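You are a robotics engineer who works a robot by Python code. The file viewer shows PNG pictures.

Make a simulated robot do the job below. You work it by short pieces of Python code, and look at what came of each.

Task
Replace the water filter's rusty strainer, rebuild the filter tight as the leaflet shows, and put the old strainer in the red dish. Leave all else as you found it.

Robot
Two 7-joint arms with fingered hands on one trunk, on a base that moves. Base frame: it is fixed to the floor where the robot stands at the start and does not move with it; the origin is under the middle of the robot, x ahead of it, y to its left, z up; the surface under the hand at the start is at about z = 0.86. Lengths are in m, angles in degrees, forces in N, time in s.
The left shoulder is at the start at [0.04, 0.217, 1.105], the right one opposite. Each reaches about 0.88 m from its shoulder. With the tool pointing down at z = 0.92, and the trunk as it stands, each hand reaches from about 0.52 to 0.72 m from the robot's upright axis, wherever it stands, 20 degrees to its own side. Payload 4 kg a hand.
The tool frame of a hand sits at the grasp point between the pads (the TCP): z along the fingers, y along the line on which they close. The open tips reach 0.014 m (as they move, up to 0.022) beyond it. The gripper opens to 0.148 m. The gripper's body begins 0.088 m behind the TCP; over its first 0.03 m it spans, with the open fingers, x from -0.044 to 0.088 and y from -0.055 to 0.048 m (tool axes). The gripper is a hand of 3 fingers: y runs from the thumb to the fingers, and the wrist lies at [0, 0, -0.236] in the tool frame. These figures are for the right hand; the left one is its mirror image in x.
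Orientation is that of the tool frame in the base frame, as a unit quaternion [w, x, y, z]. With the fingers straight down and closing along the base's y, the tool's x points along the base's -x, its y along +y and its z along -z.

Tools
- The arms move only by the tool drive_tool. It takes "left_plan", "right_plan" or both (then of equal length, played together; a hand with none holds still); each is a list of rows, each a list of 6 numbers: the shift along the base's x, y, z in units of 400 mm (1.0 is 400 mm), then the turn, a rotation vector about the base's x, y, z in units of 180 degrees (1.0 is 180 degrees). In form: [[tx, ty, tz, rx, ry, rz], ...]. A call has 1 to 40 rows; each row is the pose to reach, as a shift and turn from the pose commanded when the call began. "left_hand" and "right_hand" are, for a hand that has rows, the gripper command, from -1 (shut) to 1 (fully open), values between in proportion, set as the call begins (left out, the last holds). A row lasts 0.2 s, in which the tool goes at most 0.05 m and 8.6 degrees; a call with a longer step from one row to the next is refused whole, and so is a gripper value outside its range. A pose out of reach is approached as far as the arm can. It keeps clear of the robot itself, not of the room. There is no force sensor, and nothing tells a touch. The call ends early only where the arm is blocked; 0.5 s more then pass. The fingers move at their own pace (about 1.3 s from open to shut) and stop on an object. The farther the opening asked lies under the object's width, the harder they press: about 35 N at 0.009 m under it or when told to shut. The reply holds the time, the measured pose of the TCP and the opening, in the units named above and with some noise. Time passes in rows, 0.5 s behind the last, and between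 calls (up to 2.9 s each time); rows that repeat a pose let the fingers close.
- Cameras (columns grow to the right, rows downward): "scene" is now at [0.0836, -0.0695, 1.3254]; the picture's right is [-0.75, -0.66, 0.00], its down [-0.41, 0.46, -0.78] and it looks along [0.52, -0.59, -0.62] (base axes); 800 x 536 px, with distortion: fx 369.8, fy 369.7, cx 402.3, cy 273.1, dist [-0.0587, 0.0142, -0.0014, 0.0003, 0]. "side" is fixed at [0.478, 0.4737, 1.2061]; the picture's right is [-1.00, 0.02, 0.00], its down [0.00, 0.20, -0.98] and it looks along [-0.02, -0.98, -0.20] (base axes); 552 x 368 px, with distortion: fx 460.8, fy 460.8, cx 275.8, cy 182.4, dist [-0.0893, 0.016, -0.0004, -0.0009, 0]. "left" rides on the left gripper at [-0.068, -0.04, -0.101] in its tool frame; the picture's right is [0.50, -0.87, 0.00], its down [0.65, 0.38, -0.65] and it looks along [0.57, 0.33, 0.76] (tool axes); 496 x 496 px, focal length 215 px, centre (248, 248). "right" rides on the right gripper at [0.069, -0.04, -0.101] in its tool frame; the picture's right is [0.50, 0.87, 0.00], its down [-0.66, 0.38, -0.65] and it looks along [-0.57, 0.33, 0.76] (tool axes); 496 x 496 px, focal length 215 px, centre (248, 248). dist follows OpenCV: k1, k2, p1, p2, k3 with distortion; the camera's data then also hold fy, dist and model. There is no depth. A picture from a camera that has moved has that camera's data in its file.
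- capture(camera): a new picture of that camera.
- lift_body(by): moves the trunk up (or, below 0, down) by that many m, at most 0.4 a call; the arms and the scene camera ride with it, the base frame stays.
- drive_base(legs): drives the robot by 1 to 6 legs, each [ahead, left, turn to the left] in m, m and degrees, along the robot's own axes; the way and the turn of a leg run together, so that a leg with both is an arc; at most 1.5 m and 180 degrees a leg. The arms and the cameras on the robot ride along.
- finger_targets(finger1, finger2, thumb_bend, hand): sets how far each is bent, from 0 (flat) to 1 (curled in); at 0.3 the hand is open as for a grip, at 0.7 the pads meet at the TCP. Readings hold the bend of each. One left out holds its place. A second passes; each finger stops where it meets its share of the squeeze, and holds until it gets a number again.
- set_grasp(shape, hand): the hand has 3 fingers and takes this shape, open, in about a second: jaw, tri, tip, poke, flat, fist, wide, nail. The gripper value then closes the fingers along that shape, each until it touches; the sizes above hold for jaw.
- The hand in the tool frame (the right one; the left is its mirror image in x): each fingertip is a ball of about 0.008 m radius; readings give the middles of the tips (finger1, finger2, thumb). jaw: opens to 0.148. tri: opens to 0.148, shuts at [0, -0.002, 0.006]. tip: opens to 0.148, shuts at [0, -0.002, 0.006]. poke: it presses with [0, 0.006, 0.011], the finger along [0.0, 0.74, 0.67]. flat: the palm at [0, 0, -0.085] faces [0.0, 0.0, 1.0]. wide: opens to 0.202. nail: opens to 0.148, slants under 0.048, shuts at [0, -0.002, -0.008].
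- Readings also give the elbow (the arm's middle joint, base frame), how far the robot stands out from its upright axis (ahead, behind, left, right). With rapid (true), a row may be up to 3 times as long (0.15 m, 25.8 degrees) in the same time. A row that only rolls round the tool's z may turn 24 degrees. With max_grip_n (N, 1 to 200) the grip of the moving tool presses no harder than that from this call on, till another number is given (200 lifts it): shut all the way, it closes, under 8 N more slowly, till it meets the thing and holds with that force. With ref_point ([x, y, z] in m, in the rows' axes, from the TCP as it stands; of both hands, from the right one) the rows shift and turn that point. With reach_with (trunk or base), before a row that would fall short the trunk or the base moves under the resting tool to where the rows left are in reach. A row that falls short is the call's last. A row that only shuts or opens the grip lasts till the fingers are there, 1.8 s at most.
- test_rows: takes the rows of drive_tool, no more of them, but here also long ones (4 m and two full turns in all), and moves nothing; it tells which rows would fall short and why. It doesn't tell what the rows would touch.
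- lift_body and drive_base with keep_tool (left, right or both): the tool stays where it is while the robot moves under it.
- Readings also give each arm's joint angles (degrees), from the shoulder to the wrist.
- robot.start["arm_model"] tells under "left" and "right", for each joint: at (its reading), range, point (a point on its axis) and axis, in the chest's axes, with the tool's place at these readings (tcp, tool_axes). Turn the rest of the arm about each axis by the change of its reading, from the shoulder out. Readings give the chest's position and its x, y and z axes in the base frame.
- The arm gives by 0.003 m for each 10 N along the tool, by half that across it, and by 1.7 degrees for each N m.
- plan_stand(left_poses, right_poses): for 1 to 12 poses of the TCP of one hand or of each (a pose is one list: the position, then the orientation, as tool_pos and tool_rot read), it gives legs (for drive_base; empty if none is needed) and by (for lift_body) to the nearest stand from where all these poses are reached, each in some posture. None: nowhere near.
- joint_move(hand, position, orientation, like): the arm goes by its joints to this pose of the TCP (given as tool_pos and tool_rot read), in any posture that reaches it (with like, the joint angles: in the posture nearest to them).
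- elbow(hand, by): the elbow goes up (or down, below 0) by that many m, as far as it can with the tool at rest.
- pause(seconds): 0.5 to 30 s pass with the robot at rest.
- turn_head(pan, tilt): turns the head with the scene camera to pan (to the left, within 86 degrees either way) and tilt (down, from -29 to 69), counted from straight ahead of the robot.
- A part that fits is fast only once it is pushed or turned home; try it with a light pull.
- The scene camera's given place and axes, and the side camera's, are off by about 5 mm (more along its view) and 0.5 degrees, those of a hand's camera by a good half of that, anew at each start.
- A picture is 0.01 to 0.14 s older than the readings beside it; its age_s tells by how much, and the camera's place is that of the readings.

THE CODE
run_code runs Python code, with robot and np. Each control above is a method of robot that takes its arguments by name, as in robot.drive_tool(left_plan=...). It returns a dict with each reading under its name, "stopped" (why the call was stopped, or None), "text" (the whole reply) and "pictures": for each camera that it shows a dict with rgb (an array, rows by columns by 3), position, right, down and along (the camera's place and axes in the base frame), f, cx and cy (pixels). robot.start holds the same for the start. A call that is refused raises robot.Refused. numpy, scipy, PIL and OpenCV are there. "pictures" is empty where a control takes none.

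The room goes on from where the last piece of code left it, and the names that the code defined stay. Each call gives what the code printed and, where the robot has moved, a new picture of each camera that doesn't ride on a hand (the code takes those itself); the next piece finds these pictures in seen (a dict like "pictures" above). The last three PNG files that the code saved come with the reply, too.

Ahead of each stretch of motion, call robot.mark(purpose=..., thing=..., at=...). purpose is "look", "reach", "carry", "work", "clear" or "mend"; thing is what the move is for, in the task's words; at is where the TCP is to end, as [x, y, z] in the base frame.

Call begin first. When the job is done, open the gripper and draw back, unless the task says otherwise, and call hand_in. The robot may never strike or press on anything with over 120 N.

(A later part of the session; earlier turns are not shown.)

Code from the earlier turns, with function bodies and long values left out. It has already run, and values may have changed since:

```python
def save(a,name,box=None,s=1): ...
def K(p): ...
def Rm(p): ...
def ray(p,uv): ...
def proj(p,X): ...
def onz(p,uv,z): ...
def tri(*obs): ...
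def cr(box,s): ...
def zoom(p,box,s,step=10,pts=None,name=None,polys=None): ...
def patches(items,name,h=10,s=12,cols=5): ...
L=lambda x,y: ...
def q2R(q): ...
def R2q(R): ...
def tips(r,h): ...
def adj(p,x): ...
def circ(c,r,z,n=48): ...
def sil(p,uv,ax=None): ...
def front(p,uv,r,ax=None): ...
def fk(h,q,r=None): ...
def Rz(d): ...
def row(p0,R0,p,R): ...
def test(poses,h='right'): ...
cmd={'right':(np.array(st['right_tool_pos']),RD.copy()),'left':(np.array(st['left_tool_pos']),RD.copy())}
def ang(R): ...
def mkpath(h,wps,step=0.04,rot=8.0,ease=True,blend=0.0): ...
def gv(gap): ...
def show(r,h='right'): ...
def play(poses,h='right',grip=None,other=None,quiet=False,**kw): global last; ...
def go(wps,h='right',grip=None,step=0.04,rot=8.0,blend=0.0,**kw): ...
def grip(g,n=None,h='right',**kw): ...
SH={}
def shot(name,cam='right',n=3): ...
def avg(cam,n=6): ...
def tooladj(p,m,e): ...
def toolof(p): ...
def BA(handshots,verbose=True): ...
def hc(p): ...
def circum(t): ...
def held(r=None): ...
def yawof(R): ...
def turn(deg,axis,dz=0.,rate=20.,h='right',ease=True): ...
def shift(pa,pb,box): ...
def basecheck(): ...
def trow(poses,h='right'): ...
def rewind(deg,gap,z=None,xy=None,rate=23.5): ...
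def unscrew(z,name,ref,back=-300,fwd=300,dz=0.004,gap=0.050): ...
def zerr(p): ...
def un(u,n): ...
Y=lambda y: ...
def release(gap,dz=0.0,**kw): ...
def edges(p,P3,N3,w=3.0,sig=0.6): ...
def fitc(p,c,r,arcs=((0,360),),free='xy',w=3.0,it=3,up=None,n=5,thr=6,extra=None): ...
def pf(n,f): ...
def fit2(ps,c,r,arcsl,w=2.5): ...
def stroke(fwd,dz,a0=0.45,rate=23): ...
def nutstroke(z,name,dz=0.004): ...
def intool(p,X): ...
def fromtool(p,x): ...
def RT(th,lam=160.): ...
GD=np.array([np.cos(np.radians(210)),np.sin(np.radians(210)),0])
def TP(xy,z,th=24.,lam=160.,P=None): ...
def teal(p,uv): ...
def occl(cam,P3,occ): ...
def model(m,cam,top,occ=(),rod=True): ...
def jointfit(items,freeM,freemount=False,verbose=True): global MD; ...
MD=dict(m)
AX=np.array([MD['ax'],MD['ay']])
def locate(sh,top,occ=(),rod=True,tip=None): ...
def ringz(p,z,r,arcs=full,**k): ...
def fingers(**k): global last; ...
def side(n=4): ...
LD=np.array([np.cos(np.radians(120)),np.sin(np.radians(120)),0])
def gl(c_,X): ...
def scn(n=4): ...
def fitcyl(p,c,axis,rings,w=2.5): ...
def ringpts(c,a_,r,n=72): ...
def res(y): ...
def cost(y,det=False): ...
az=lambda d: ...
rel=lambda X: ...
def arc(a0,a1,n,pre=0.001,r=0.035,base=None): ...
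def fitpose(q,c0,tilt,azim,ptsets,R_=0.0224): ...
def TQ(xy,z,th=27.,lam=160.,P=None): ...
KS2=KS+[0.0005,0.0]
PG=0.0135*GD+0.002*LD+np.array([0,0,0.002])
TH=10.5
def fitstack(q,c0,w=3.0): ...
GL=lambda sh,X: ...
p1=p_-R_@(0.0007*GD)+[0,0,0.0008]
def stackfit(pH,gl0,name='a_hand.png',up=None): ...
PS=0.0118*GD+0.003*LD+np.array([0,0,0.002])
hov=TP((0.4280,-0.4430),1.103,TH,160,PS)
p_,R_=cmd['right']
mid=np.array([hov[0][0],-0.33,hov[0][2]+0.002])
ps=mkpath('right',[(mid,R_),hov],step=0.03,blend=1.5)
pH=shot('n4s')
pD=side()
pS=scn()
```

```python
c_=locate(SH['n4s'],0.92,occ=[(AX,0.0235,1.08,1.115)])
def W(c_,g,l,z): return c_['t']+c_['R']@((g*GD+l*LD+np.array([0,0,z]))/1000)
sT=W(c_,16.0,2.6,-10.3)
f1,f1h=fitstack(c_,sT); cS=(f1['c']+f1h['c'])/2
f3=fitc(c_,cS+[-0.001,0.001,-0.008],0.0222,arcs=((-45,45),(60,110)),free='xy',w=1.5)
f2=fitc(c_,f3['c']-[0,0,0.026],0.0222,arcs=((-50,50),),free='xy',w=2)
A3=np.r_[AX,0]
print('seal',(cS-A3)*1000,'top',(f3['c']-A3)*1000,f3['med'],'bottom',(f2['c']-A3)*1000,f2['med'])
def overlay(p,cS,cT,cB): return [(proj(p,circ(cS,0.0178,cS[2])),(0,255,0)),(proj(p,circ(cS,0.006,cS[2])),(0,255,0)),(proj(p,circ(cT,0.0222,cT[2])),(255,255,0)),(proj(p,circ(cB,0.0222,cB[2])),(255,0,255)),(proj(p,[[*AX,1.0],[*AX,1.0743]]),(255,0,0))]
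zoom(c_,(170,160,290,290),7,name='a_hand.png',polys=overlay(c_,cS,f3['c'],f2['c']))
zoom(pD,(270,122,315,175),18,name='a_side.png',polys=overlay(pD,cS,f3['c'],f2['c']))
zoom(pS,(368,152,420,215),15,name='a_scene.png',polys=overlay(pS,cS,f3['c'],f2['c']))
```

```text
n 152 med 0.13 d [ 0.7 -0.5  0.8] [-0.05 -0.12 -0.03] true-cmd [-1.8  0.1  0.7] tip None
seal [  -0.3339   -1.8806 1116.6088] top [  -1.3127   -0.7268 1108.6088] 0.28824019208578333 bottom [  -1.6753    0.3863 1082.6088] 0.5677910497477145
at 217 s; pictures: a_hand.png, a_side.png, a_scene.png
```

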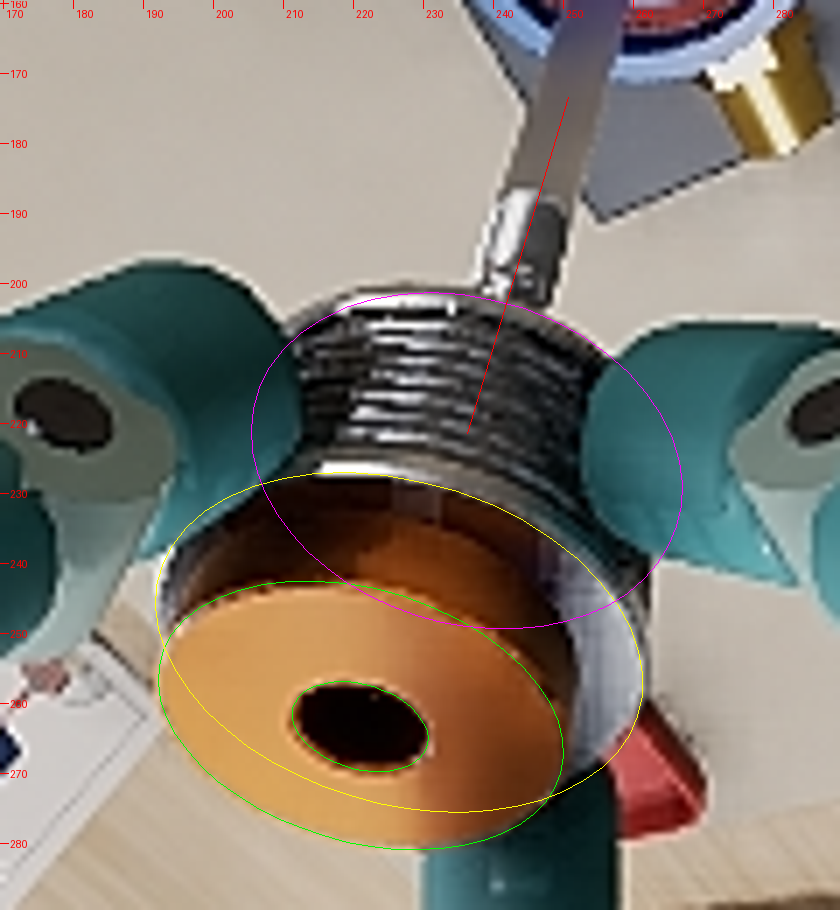

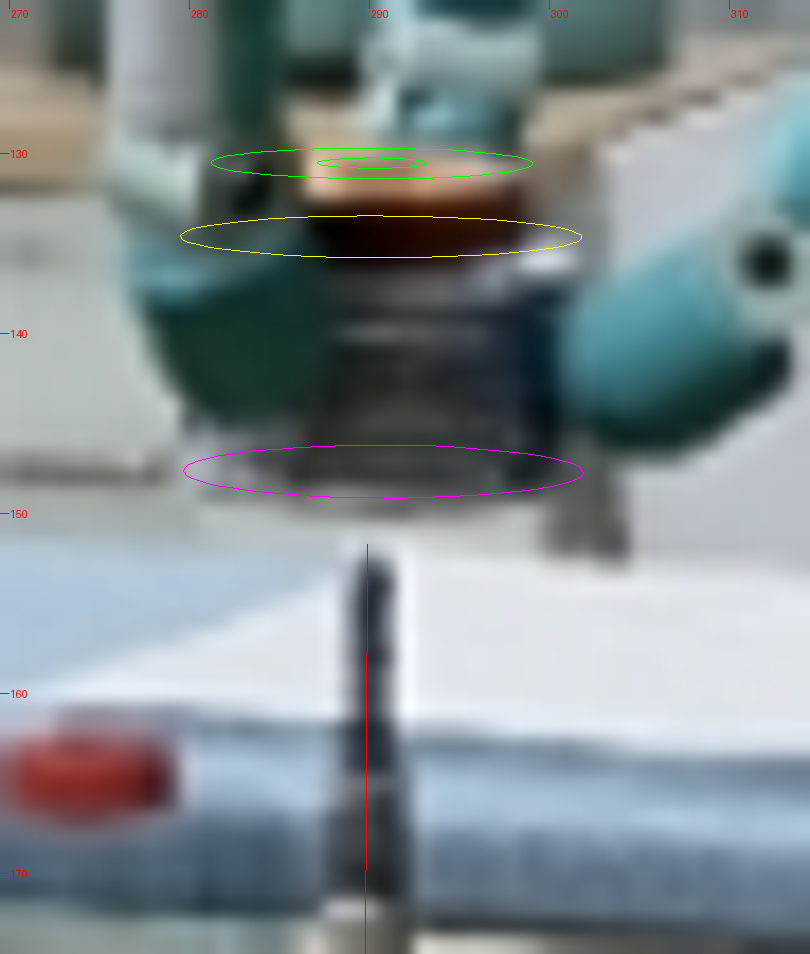

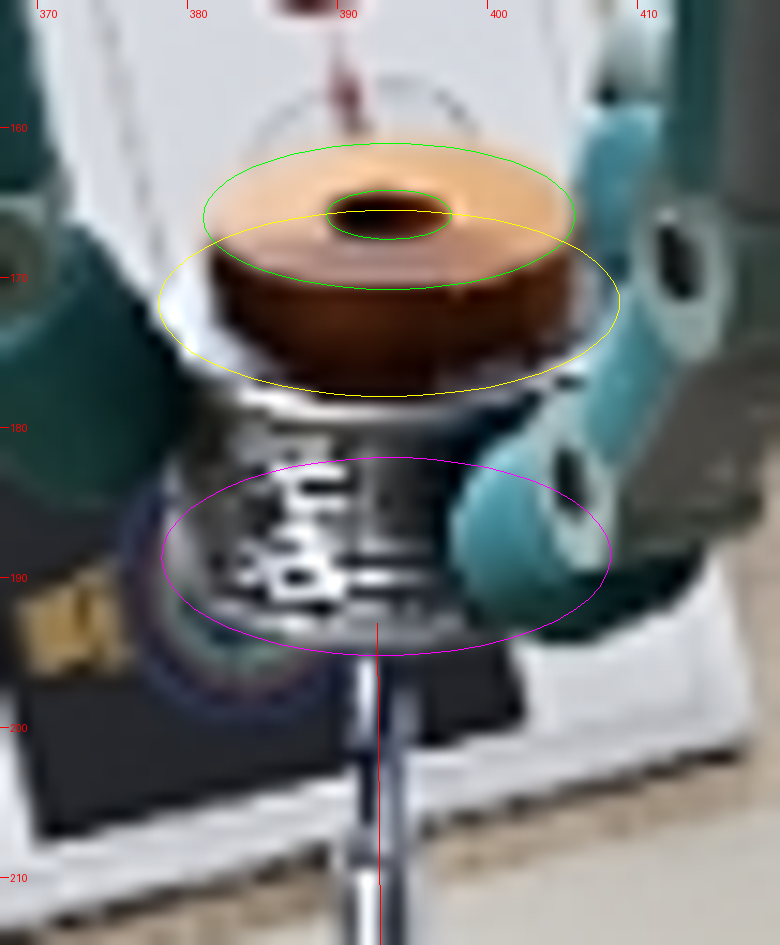

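```python
XY=np.array([0.4280+0.0009,-0.4430+0.0003])
w=[TP(XY,1.099,TH,160,PS)+(0.005,),TP(XY,1.073,TH,160,PS)+(0.010,),TP(XY,1.050,TH,160,PS)+(0.005,)]
robot.mark(purpose='carry',thing='new strainer',at=w[-1][0].tolist())
r=go(w)
pH=shot('n5s'); pD=side(); pS=scn(); print('zerr',zerr(pH))
print(shift(SH['n4s'],pH,(195,242,245,256)),shift(SH['n4s'],pH,(215,203,245,228)))
zoom(pH,(170,160,290,300),7,name='a_hand.png');zoom(pD,(270,140,315,195),16,name='a_side.png');zoom(pS,(368,180,420,243),14,name='a_scene.png')
```

```text
t=219.5 stop=None p=[ 0.4156 -0.4403  1.0553] err_mm=[-1.0288  1.1262  5.4839] rerr=[ 0.11 -0.46  0.05] gap=0.0234 bend=[0.65, 0.55, 0.59]
  tips=[[0.0124, 0.009, 0.0072], [-0.0292, 0.0178, 0.0083], [0.0002, -0.0279, 0.0058]] q=[-16.2, 116.4, 28.9, 108.4, -102.3, 101.4, 78.0] chest=[0.0029, -0.0008, 1.1036]
zerr 5.233994725657443
[-0.42  1.16] [-0.24  1.25]
at 220 s; pictures: scene, side, a_hand.png, a_side.png, a_scene.png
```

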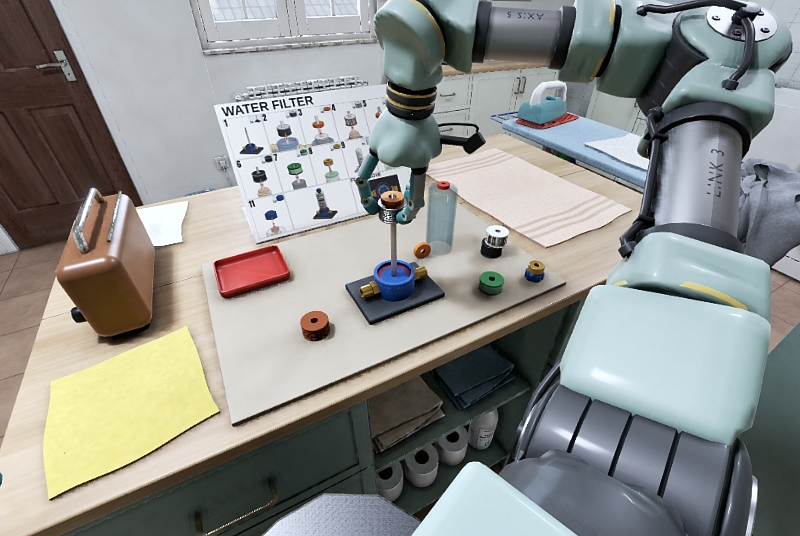

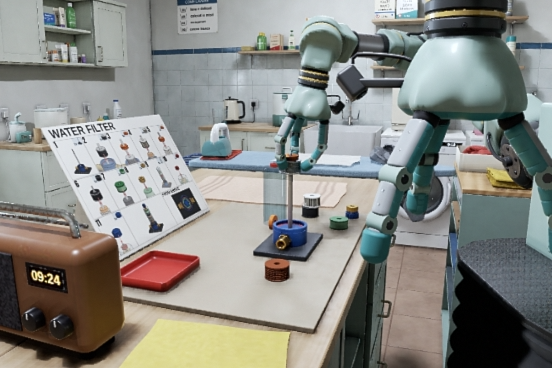

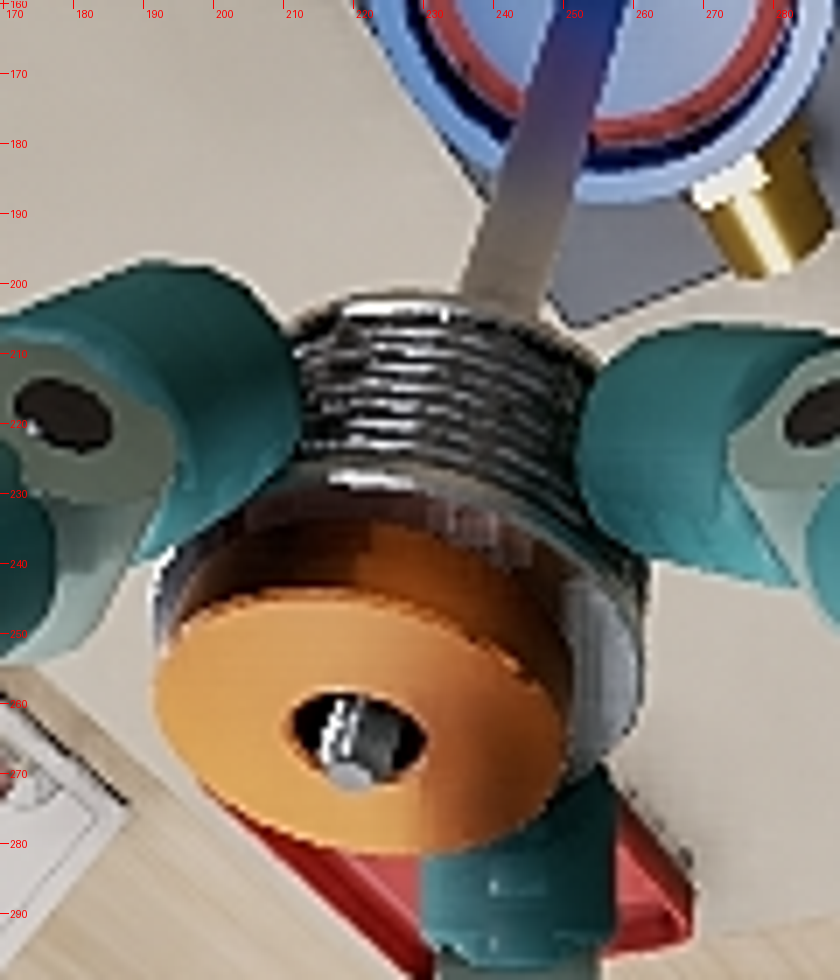

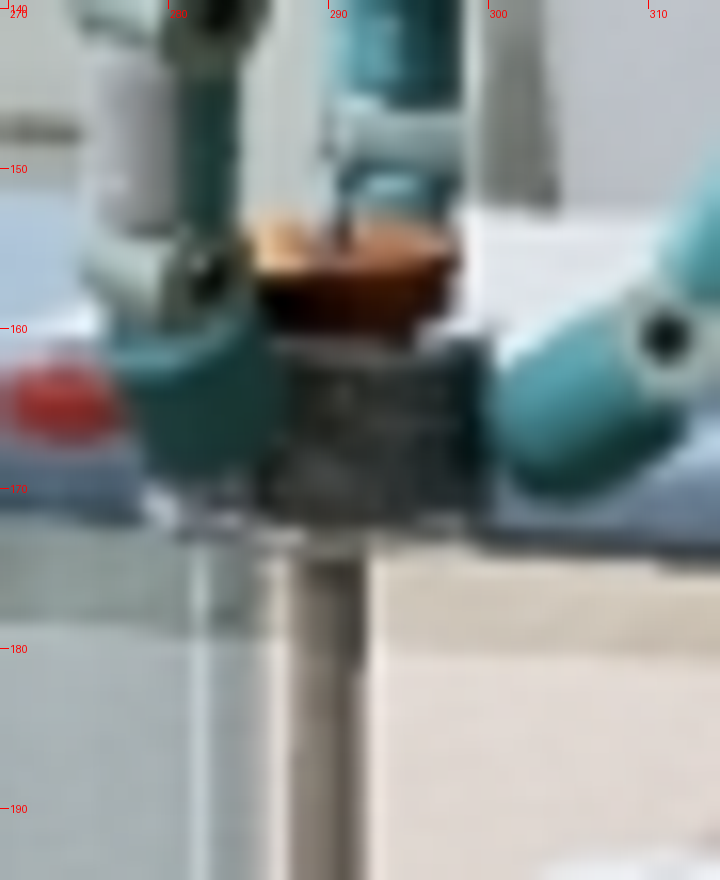

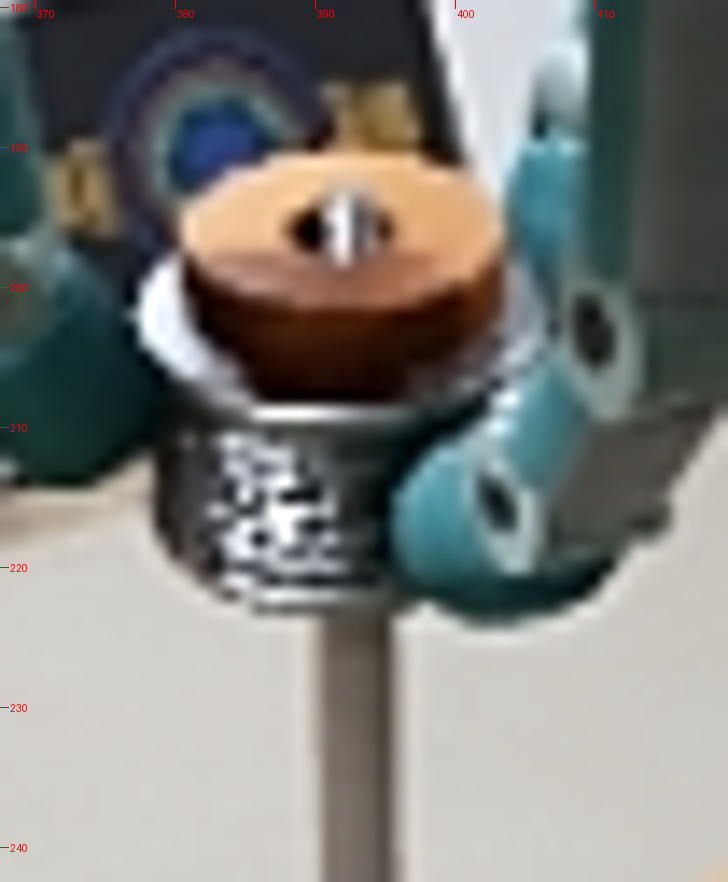

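```python
c_=locate(SH['n5s'],0.92,occ=[(AX,0.0235,1.034,1.07)],tip=(219.7,270.3))
sT=W(c_,16.0,2.6,-11.0)
f1,f1h=fitstack(c_,sT); cS=(f1['c']+f1h['c'])/2
f3=fitc(c_,cS+[-0.001,0.001,-0.008],0.0222,arcs=((-45,45),(60,110)),free='xy',w=1.5)
f2=fitc(c_,f3['c']-[0,0,0.026],0.0222,arcs=((-50,50),),free='xy',w=2)
print('seal',(cS-A3)*1000,'top',(f3['c']-A3)*1000,f3['med'],'bottom',(f2['c']-A3)*1000,f2['med'])
print(MD)
zoom(c_,(170,170,290,290),8,name='a_hand.png',polys=overlay(c_,cS,f3['c'],f2['c']))
zoom(pD,(270,145,315,190),20,name='a_side.png',polys=overlay(pD,cS,f3['c'],f2['c']))
zoom(pS,(368,185,420,233),18,name='a_scene.png',polys=overlay(pS,cS,f3['c'],f2['c']))
```

```text
n 140 med 0.13 d [0.3 0.4 0.1] [0.09 0.   0.06] true-cmd [-0.7  1.8  5.1] tip [-0.1284  0.047 ]
seal [   2.0538    0.3007 1068.7756] top [   0.8677    1.8099 1060.7756] 0.32393580842961156 bottom [   2.1715    0.9616 1034.7756] 0.44548318170857315
{'ax': np.float64(0.4281456767840821), 'ay': np.float64(-0.4420957289750978), 'zp': np.float64(0.8835207855968886), 'hl': np.float64(0.07522524967934291), 'hw': np.float64(0.0550274718057573), 'yaw': np.float64(-1.915956302426046), 'zc': np.float64(0.9239372433143646), 'rc': np.float64(0.03563385144206923), 'zt': np.float64(1.0742713231228829), 'rr': np.float64(0.004904068441744858), 'rt': np.float64(0.0028297668915864384)}
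at 220 s; pictures: a_hand.png, a_side.png, a_scene.png
```

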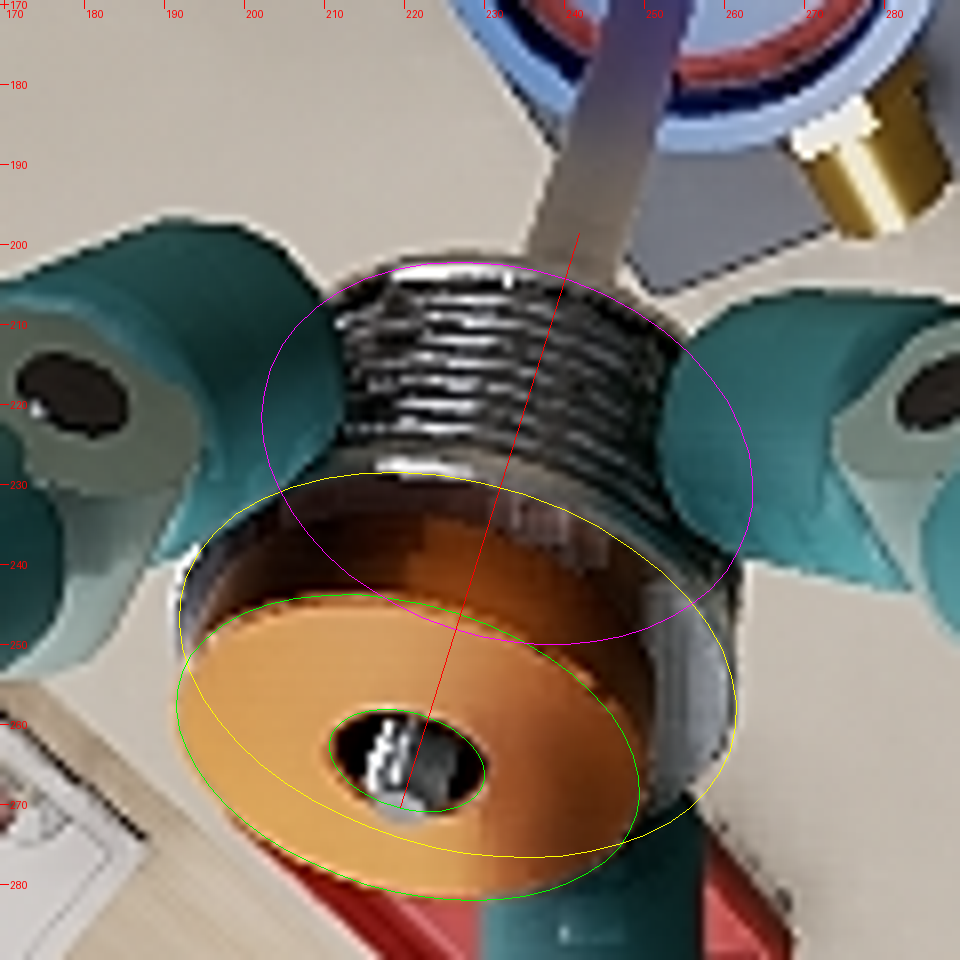

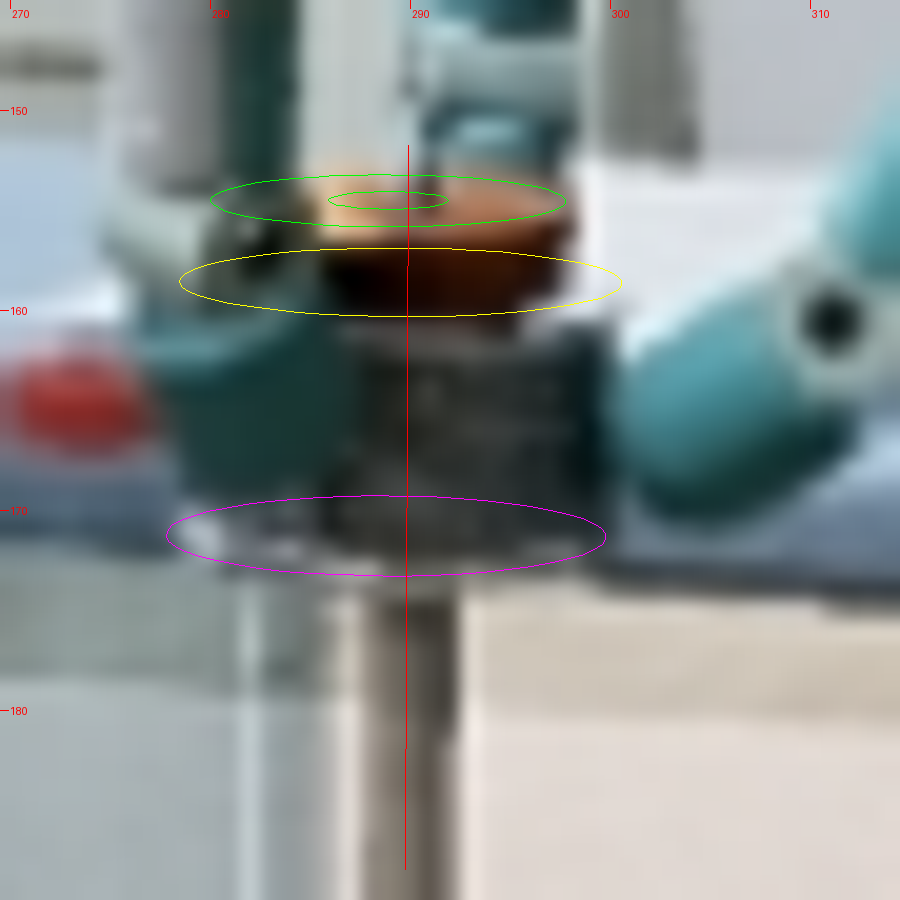

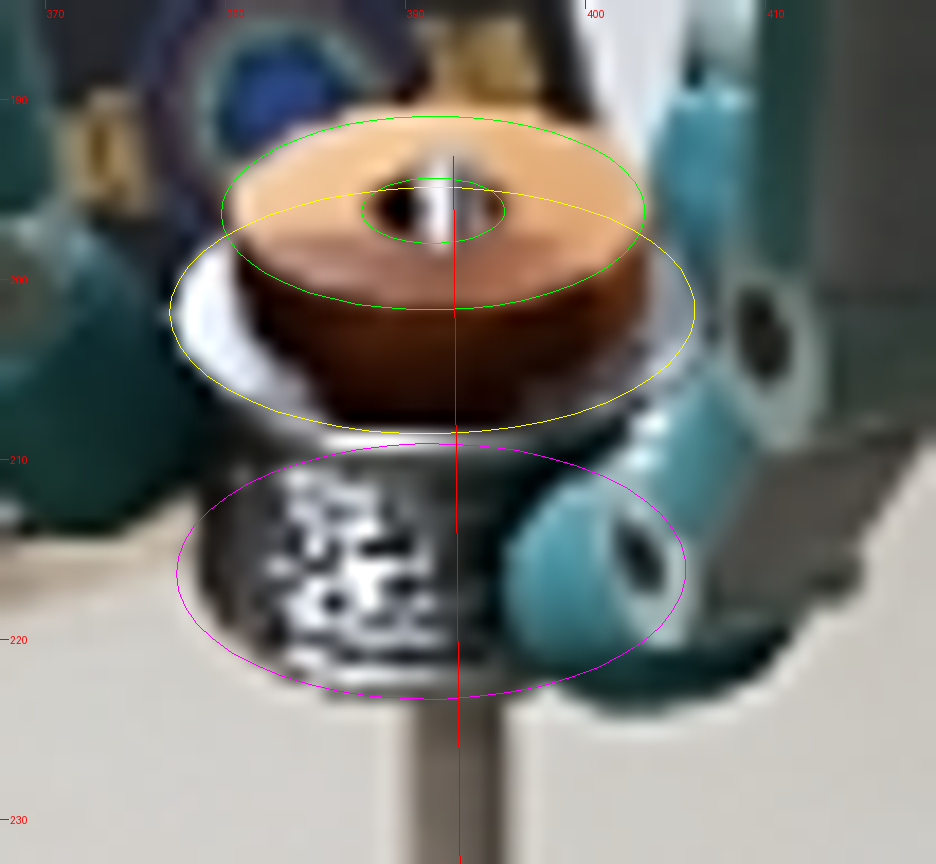

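```python
XY=XY+np.array([-0.0009,-0.0011])
w=[TP(XY+[0.0005,0.0006],1.0555,TH,160,PS),TP(XY,1.0565,TH,160,PS)]
robot.mark(purpose='mend',thing='new strainer',at=w[-1][0].tolist())
r=play(w)
pH=shot('n6s'); pD=side(); pS=scn(); print('zerr',zerr(pH))
zoom(pH,(205,250,235,280),28,name='a_tip.png')
c_=locate(pH,0.92,occ=[(AX,0.0235,1.034,1.07)])
sT=W(c_,16.0,2.6,-11.0)
f1,f1h=fitstack(c_,sT); cS=(f1['c']+f1h['c'])/2
f3=fitc(c_,cS+[-0.001,0.001,-0.008],0.0222,arcs=((-45,45),(60,110)),free='xy',w=1.5)
f2=fitc(c_,f3['c']-[0,0,0.026],0.0222,arcs=((-50,50),),free='xy',w=2)
print('seal',(cS-A3)*1000,'top',(f3['c']-A3)*1000,f3['med'],'bottom',(f2['c']-A3)*1000,f2['med'])
zoom(c_,(170,170,290,290),8,name='a_hand.png',polys=overlay(c_,cS,f3['c'],f2['c']))
zoom(pD,(270,145,315,190),20,name='a_side.png',polys=overlay(pD,cS,f3['c'],f2['c']))
zoom(pS,(368,185,420,233),18,name='a_scene.png',polys=overlay(pS,cS,f3['c'],f2['c']))
```

```text
t=220.4 stop=None p=[ 0.4135 -0.4436  1.0569] err_mm=[-2.2288 -1.0738  0.5839] rerr=[ 0.22 -0.22 -0.06] gap=0.0242 bend=[0.65, 0.55, 0.59]
  tips=[[0.0131, 0.0093, 0.008], [-0.0292, 0.0178, 0.0083], [0.0002, -0.0279, 0.0058]] q=[-15.7, 116.7, 28.6, 107.9, -102.0, 102.0, 77.2] chest=[0.0033, -0.0013, 1.1034]
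zerr 1.1511910714259166
   n 123 med 0.15 d [ 0.5  0.1 -0. ] [ 0.01 -0.05  0.03] true-cmd [-0.8  1.4  1.8] tip None
seal [   0.1466   -1.3481 1071.8597] top [  -0.685    -0.0498 1063.8597] 0.46291805406115305 bottom [  -0.2728   -0.0955 1037.8597] 0.8061225022830194
at 220 s; pictures: scene, side, a_hand.png, a_side.png, a_scene.png
```

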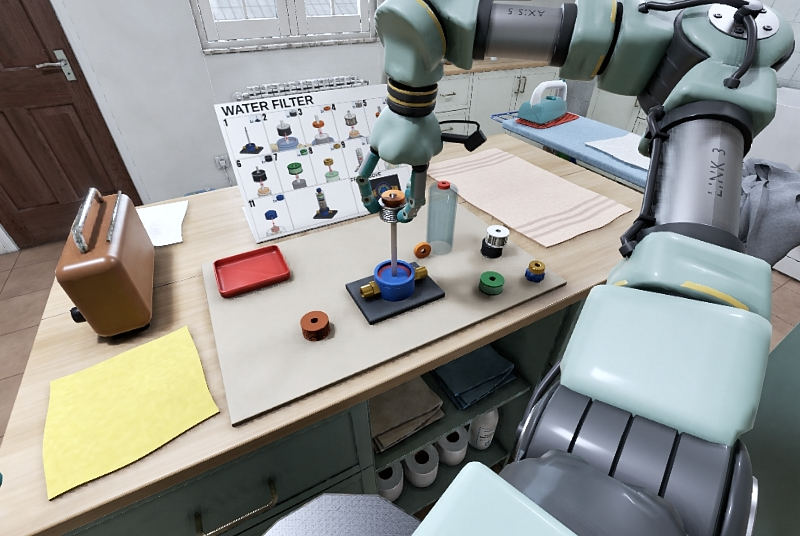

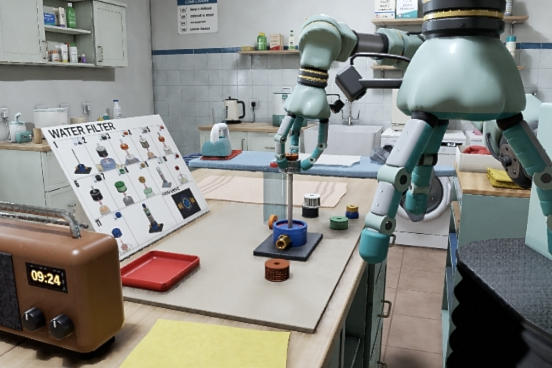

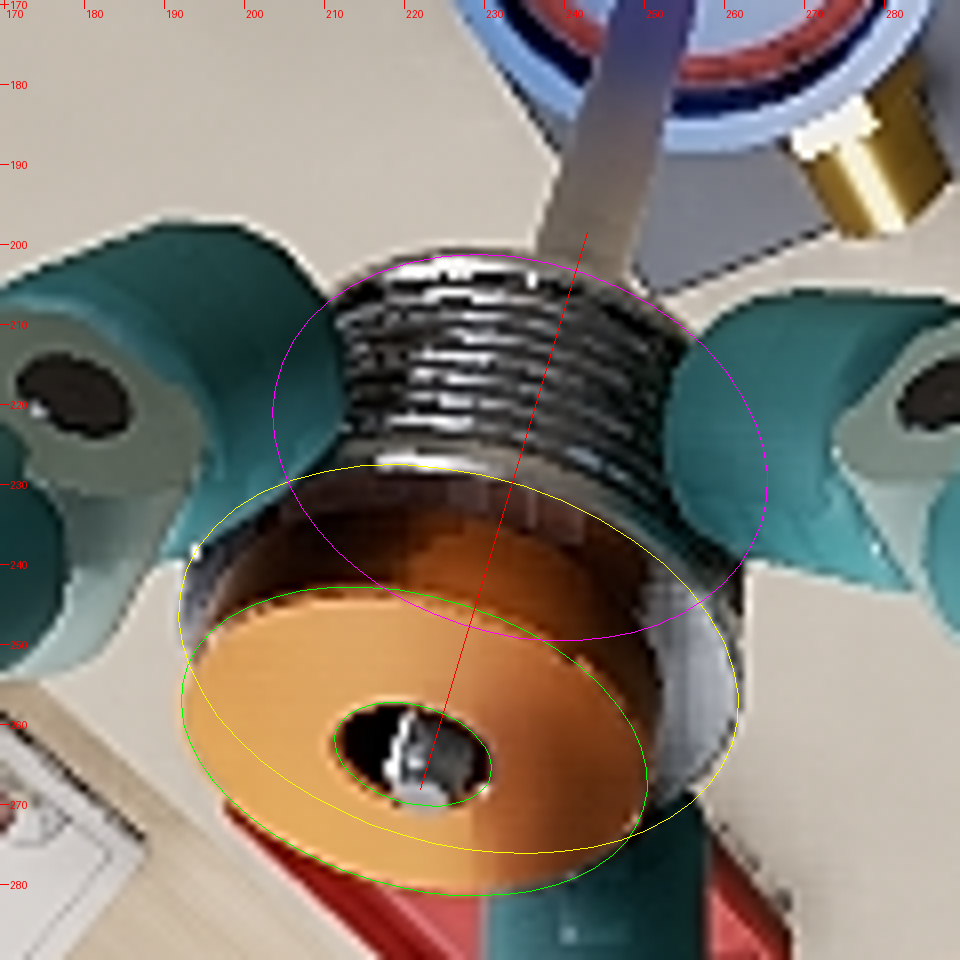

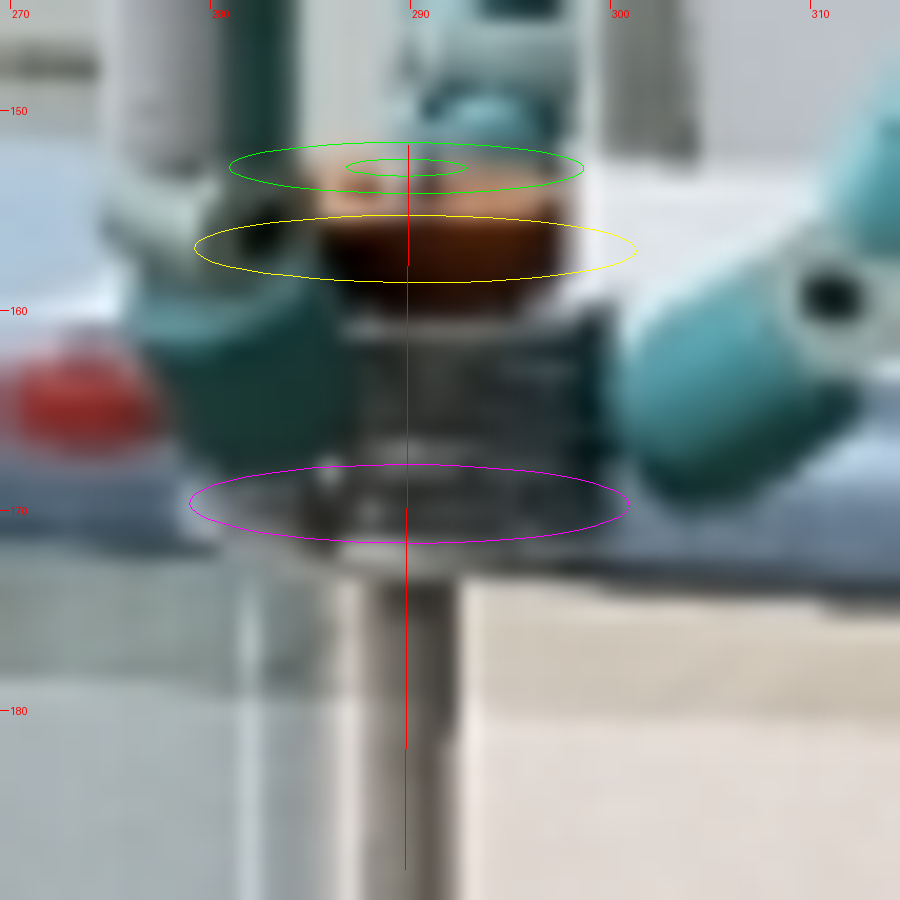

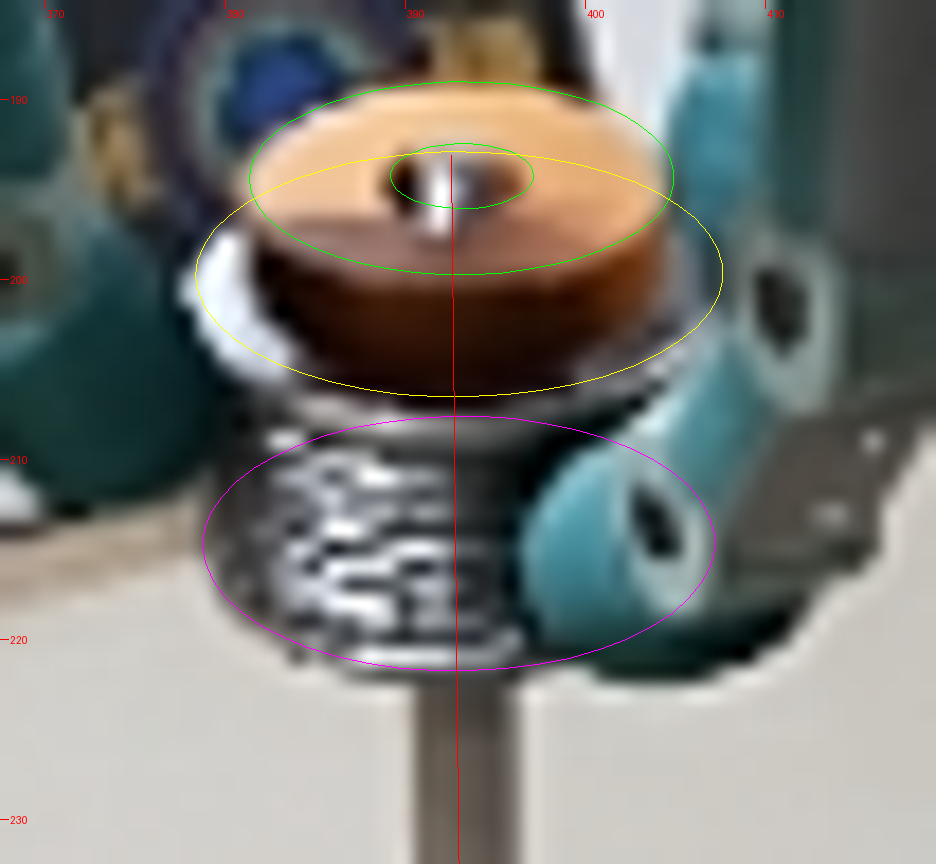

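```python
robot.mark(purpose='carry',thing='new strainer',at=TP(XY,1.008,TH,160,PS)[0].tolist())
r=go([TP(XY,1.049,TH,160,PS)],step=0.005)
e=(r['right_tool_pos'][2]-cmd['right'][0][2])*1000
if e<2.6:
    XY=XY+np.array([-0.0003,0.0004])
    r=go([TP(XY,1.040,TH,160,PS),TP(XY,1.008,TH,160,PS)],step=0.006)
pH=shot('n7s'); pD=side(); pS=scn(); print('zerr',zerr(pH))
print(shift(SH['n6s'],pH,(195,242,215,276)),shift(SH['n6s'],pH,(215,203,245,228)))
zoom(pH,(170,160,290,330),6,name='a_hand.png');zoom(pD,(270,145,315,210),14,name='a_side.png');zoom(pS,(368,190,420,263),13,name='a_scene.png')
```

```text
t=221.4 stop=None p=[ 0.414  -0.4428  1.0496] err_mm=[-1.7288 -0.2738  0.7839] rerr=[-0.03 -0.12  0.03] gap=0.0242 bend=[0.65, 0.55, 0.59]
  tips=[[0.0131, 0.0093, 0.008], [-0.0292, 0.0178, 0.0083], [0.0002, -0.0279, 0.0058]] q=[-16.0, 116.0, 28.3, 108.9, -102.5, 101.3, 78.2] chest=[0.0035, -0.0014, 1.1034]
t=223.4 stop=None p=[ 0.4138 -0.4424  1.0096] err_mm=[-1.6288 -0.2738  1.7839] rerr=[ 0.21 -0.22  0.05] gap=0.024 bend=[0.65, 0.55, 0.59]
  tips=[[0.0131, 0.0093, 0.008], [-0.0304, 0.0179, 0.0083], [0.0002, -0.0279, 0.0058]] q=[-19.7, 112.9, 28.4, 112.5, -105.7, 97.5, 82.7] chest=[0.0038, -0.0012, 1.1041]
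zerr 1.4935971137310933
[-0.47 -0.12] [ 0.09 -0.04]
at 223 s; pictures: scene, side, a_hand.png, a_side.png, a_scene.png
```

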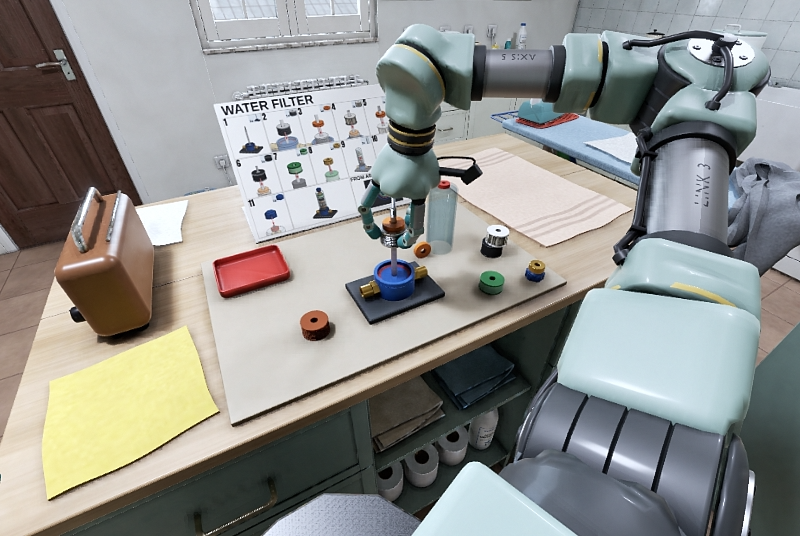

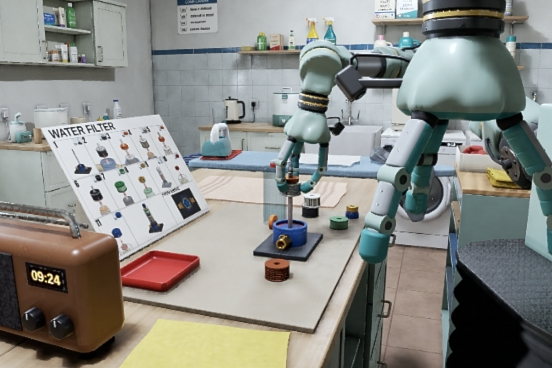

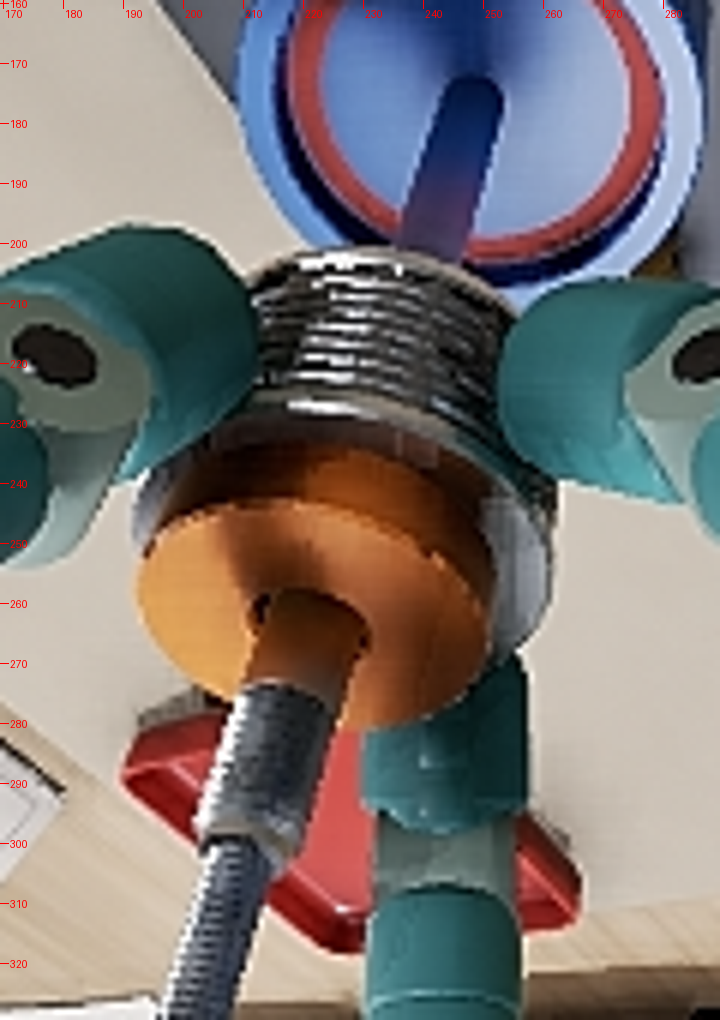

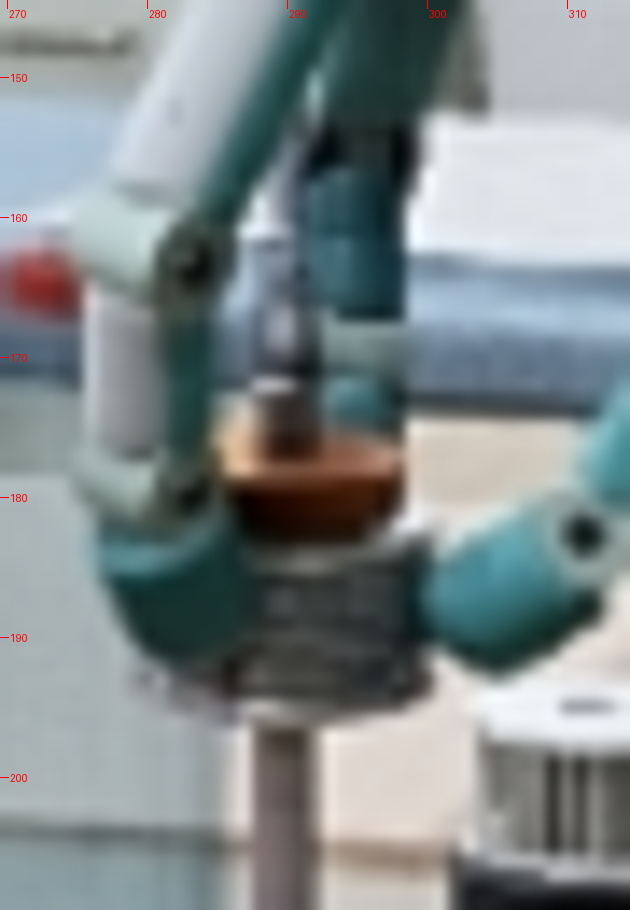

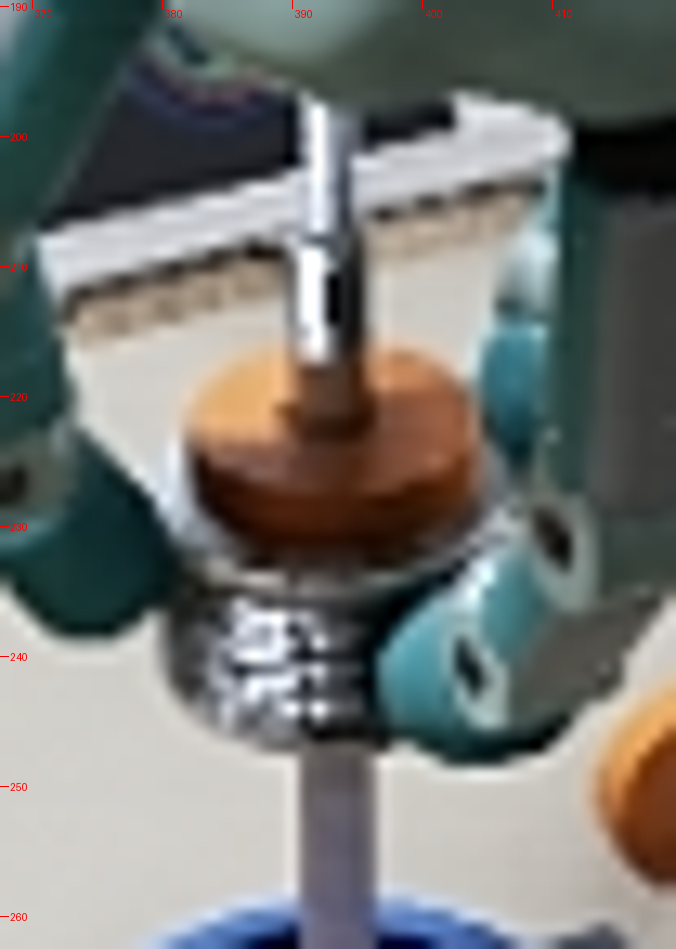

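```python
robot.mark(purpose='carry',thing='new strainer',at=TP(XY,0.9385,27,160,PS)[0].tolist())
r=fingers(finger1=0.51)
pH=shot('n8s'); print(shift(SH['n7s'],pH,(195,242,215,276)),shift(SH['n7s'],pH,(215,203,245,228)))
if r['right_bend'][0]<0.56:
    r=go([TP(XY+[-0.0003,0],0.994,27,160,PS)],step=0.008,rot=4)
pH=shot('n9s'); pD=side(); pS=scn(); print('zerr',zerr(pH))
zoom(SH['n8s'],(150,160,320,330),5,name='a_hand0.png');zoom(pH,(130,160,320,380),5,name='a_hand.png');zoom(pD,(265,125,335,215),11,name='a_side.png')
```

```text
t=224.8 stop=None p=[ 0.4146 -0.4412  1.0079] err_mm=[-0.8288  0.9262  0.0839] rerr=[ 0.21 -0.22  0.05] gap=0.0473 bend=[0.52, 0.55, 0.59]
  tips=[[0.034, 0.0209, 0.0082], [-0.0287, 0.018, 0.0084], [-0.0001, -0.0298, 0.0063]] q=[-19.7, 112.7, 28.3, 112.5, -105.7, 97.4, 82.7] chest=[0.0041, -0.0007, 1.1041]
[ 0.79 -1.43] [-1.1  -2.41]
t=226.6 stop=None p=[ 0.4144 -0.4421  0.9912] err_mm=[-1.2409  0.2126  0.7751] rerr=[ 0.22 -0.14 -0.03] gap=0.0462 bend=[0.51, 0.55, 0.6]
  tips=[[0.0358, 0.0226, 0.007], [-0.0297, 0.0196, 0.008], [0.0002, -0.0278, 0.0073]] q=[-12.0, 102.7, 24.1, 128.4, -125.7, 94.3, 96.5] chest=[0.0036, -0.0013, 1.1041]
zerr 0.6014718912787931
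at 227 s; pictures: scene, side, a_hand0.png, a_hand.png, a_side.png
```

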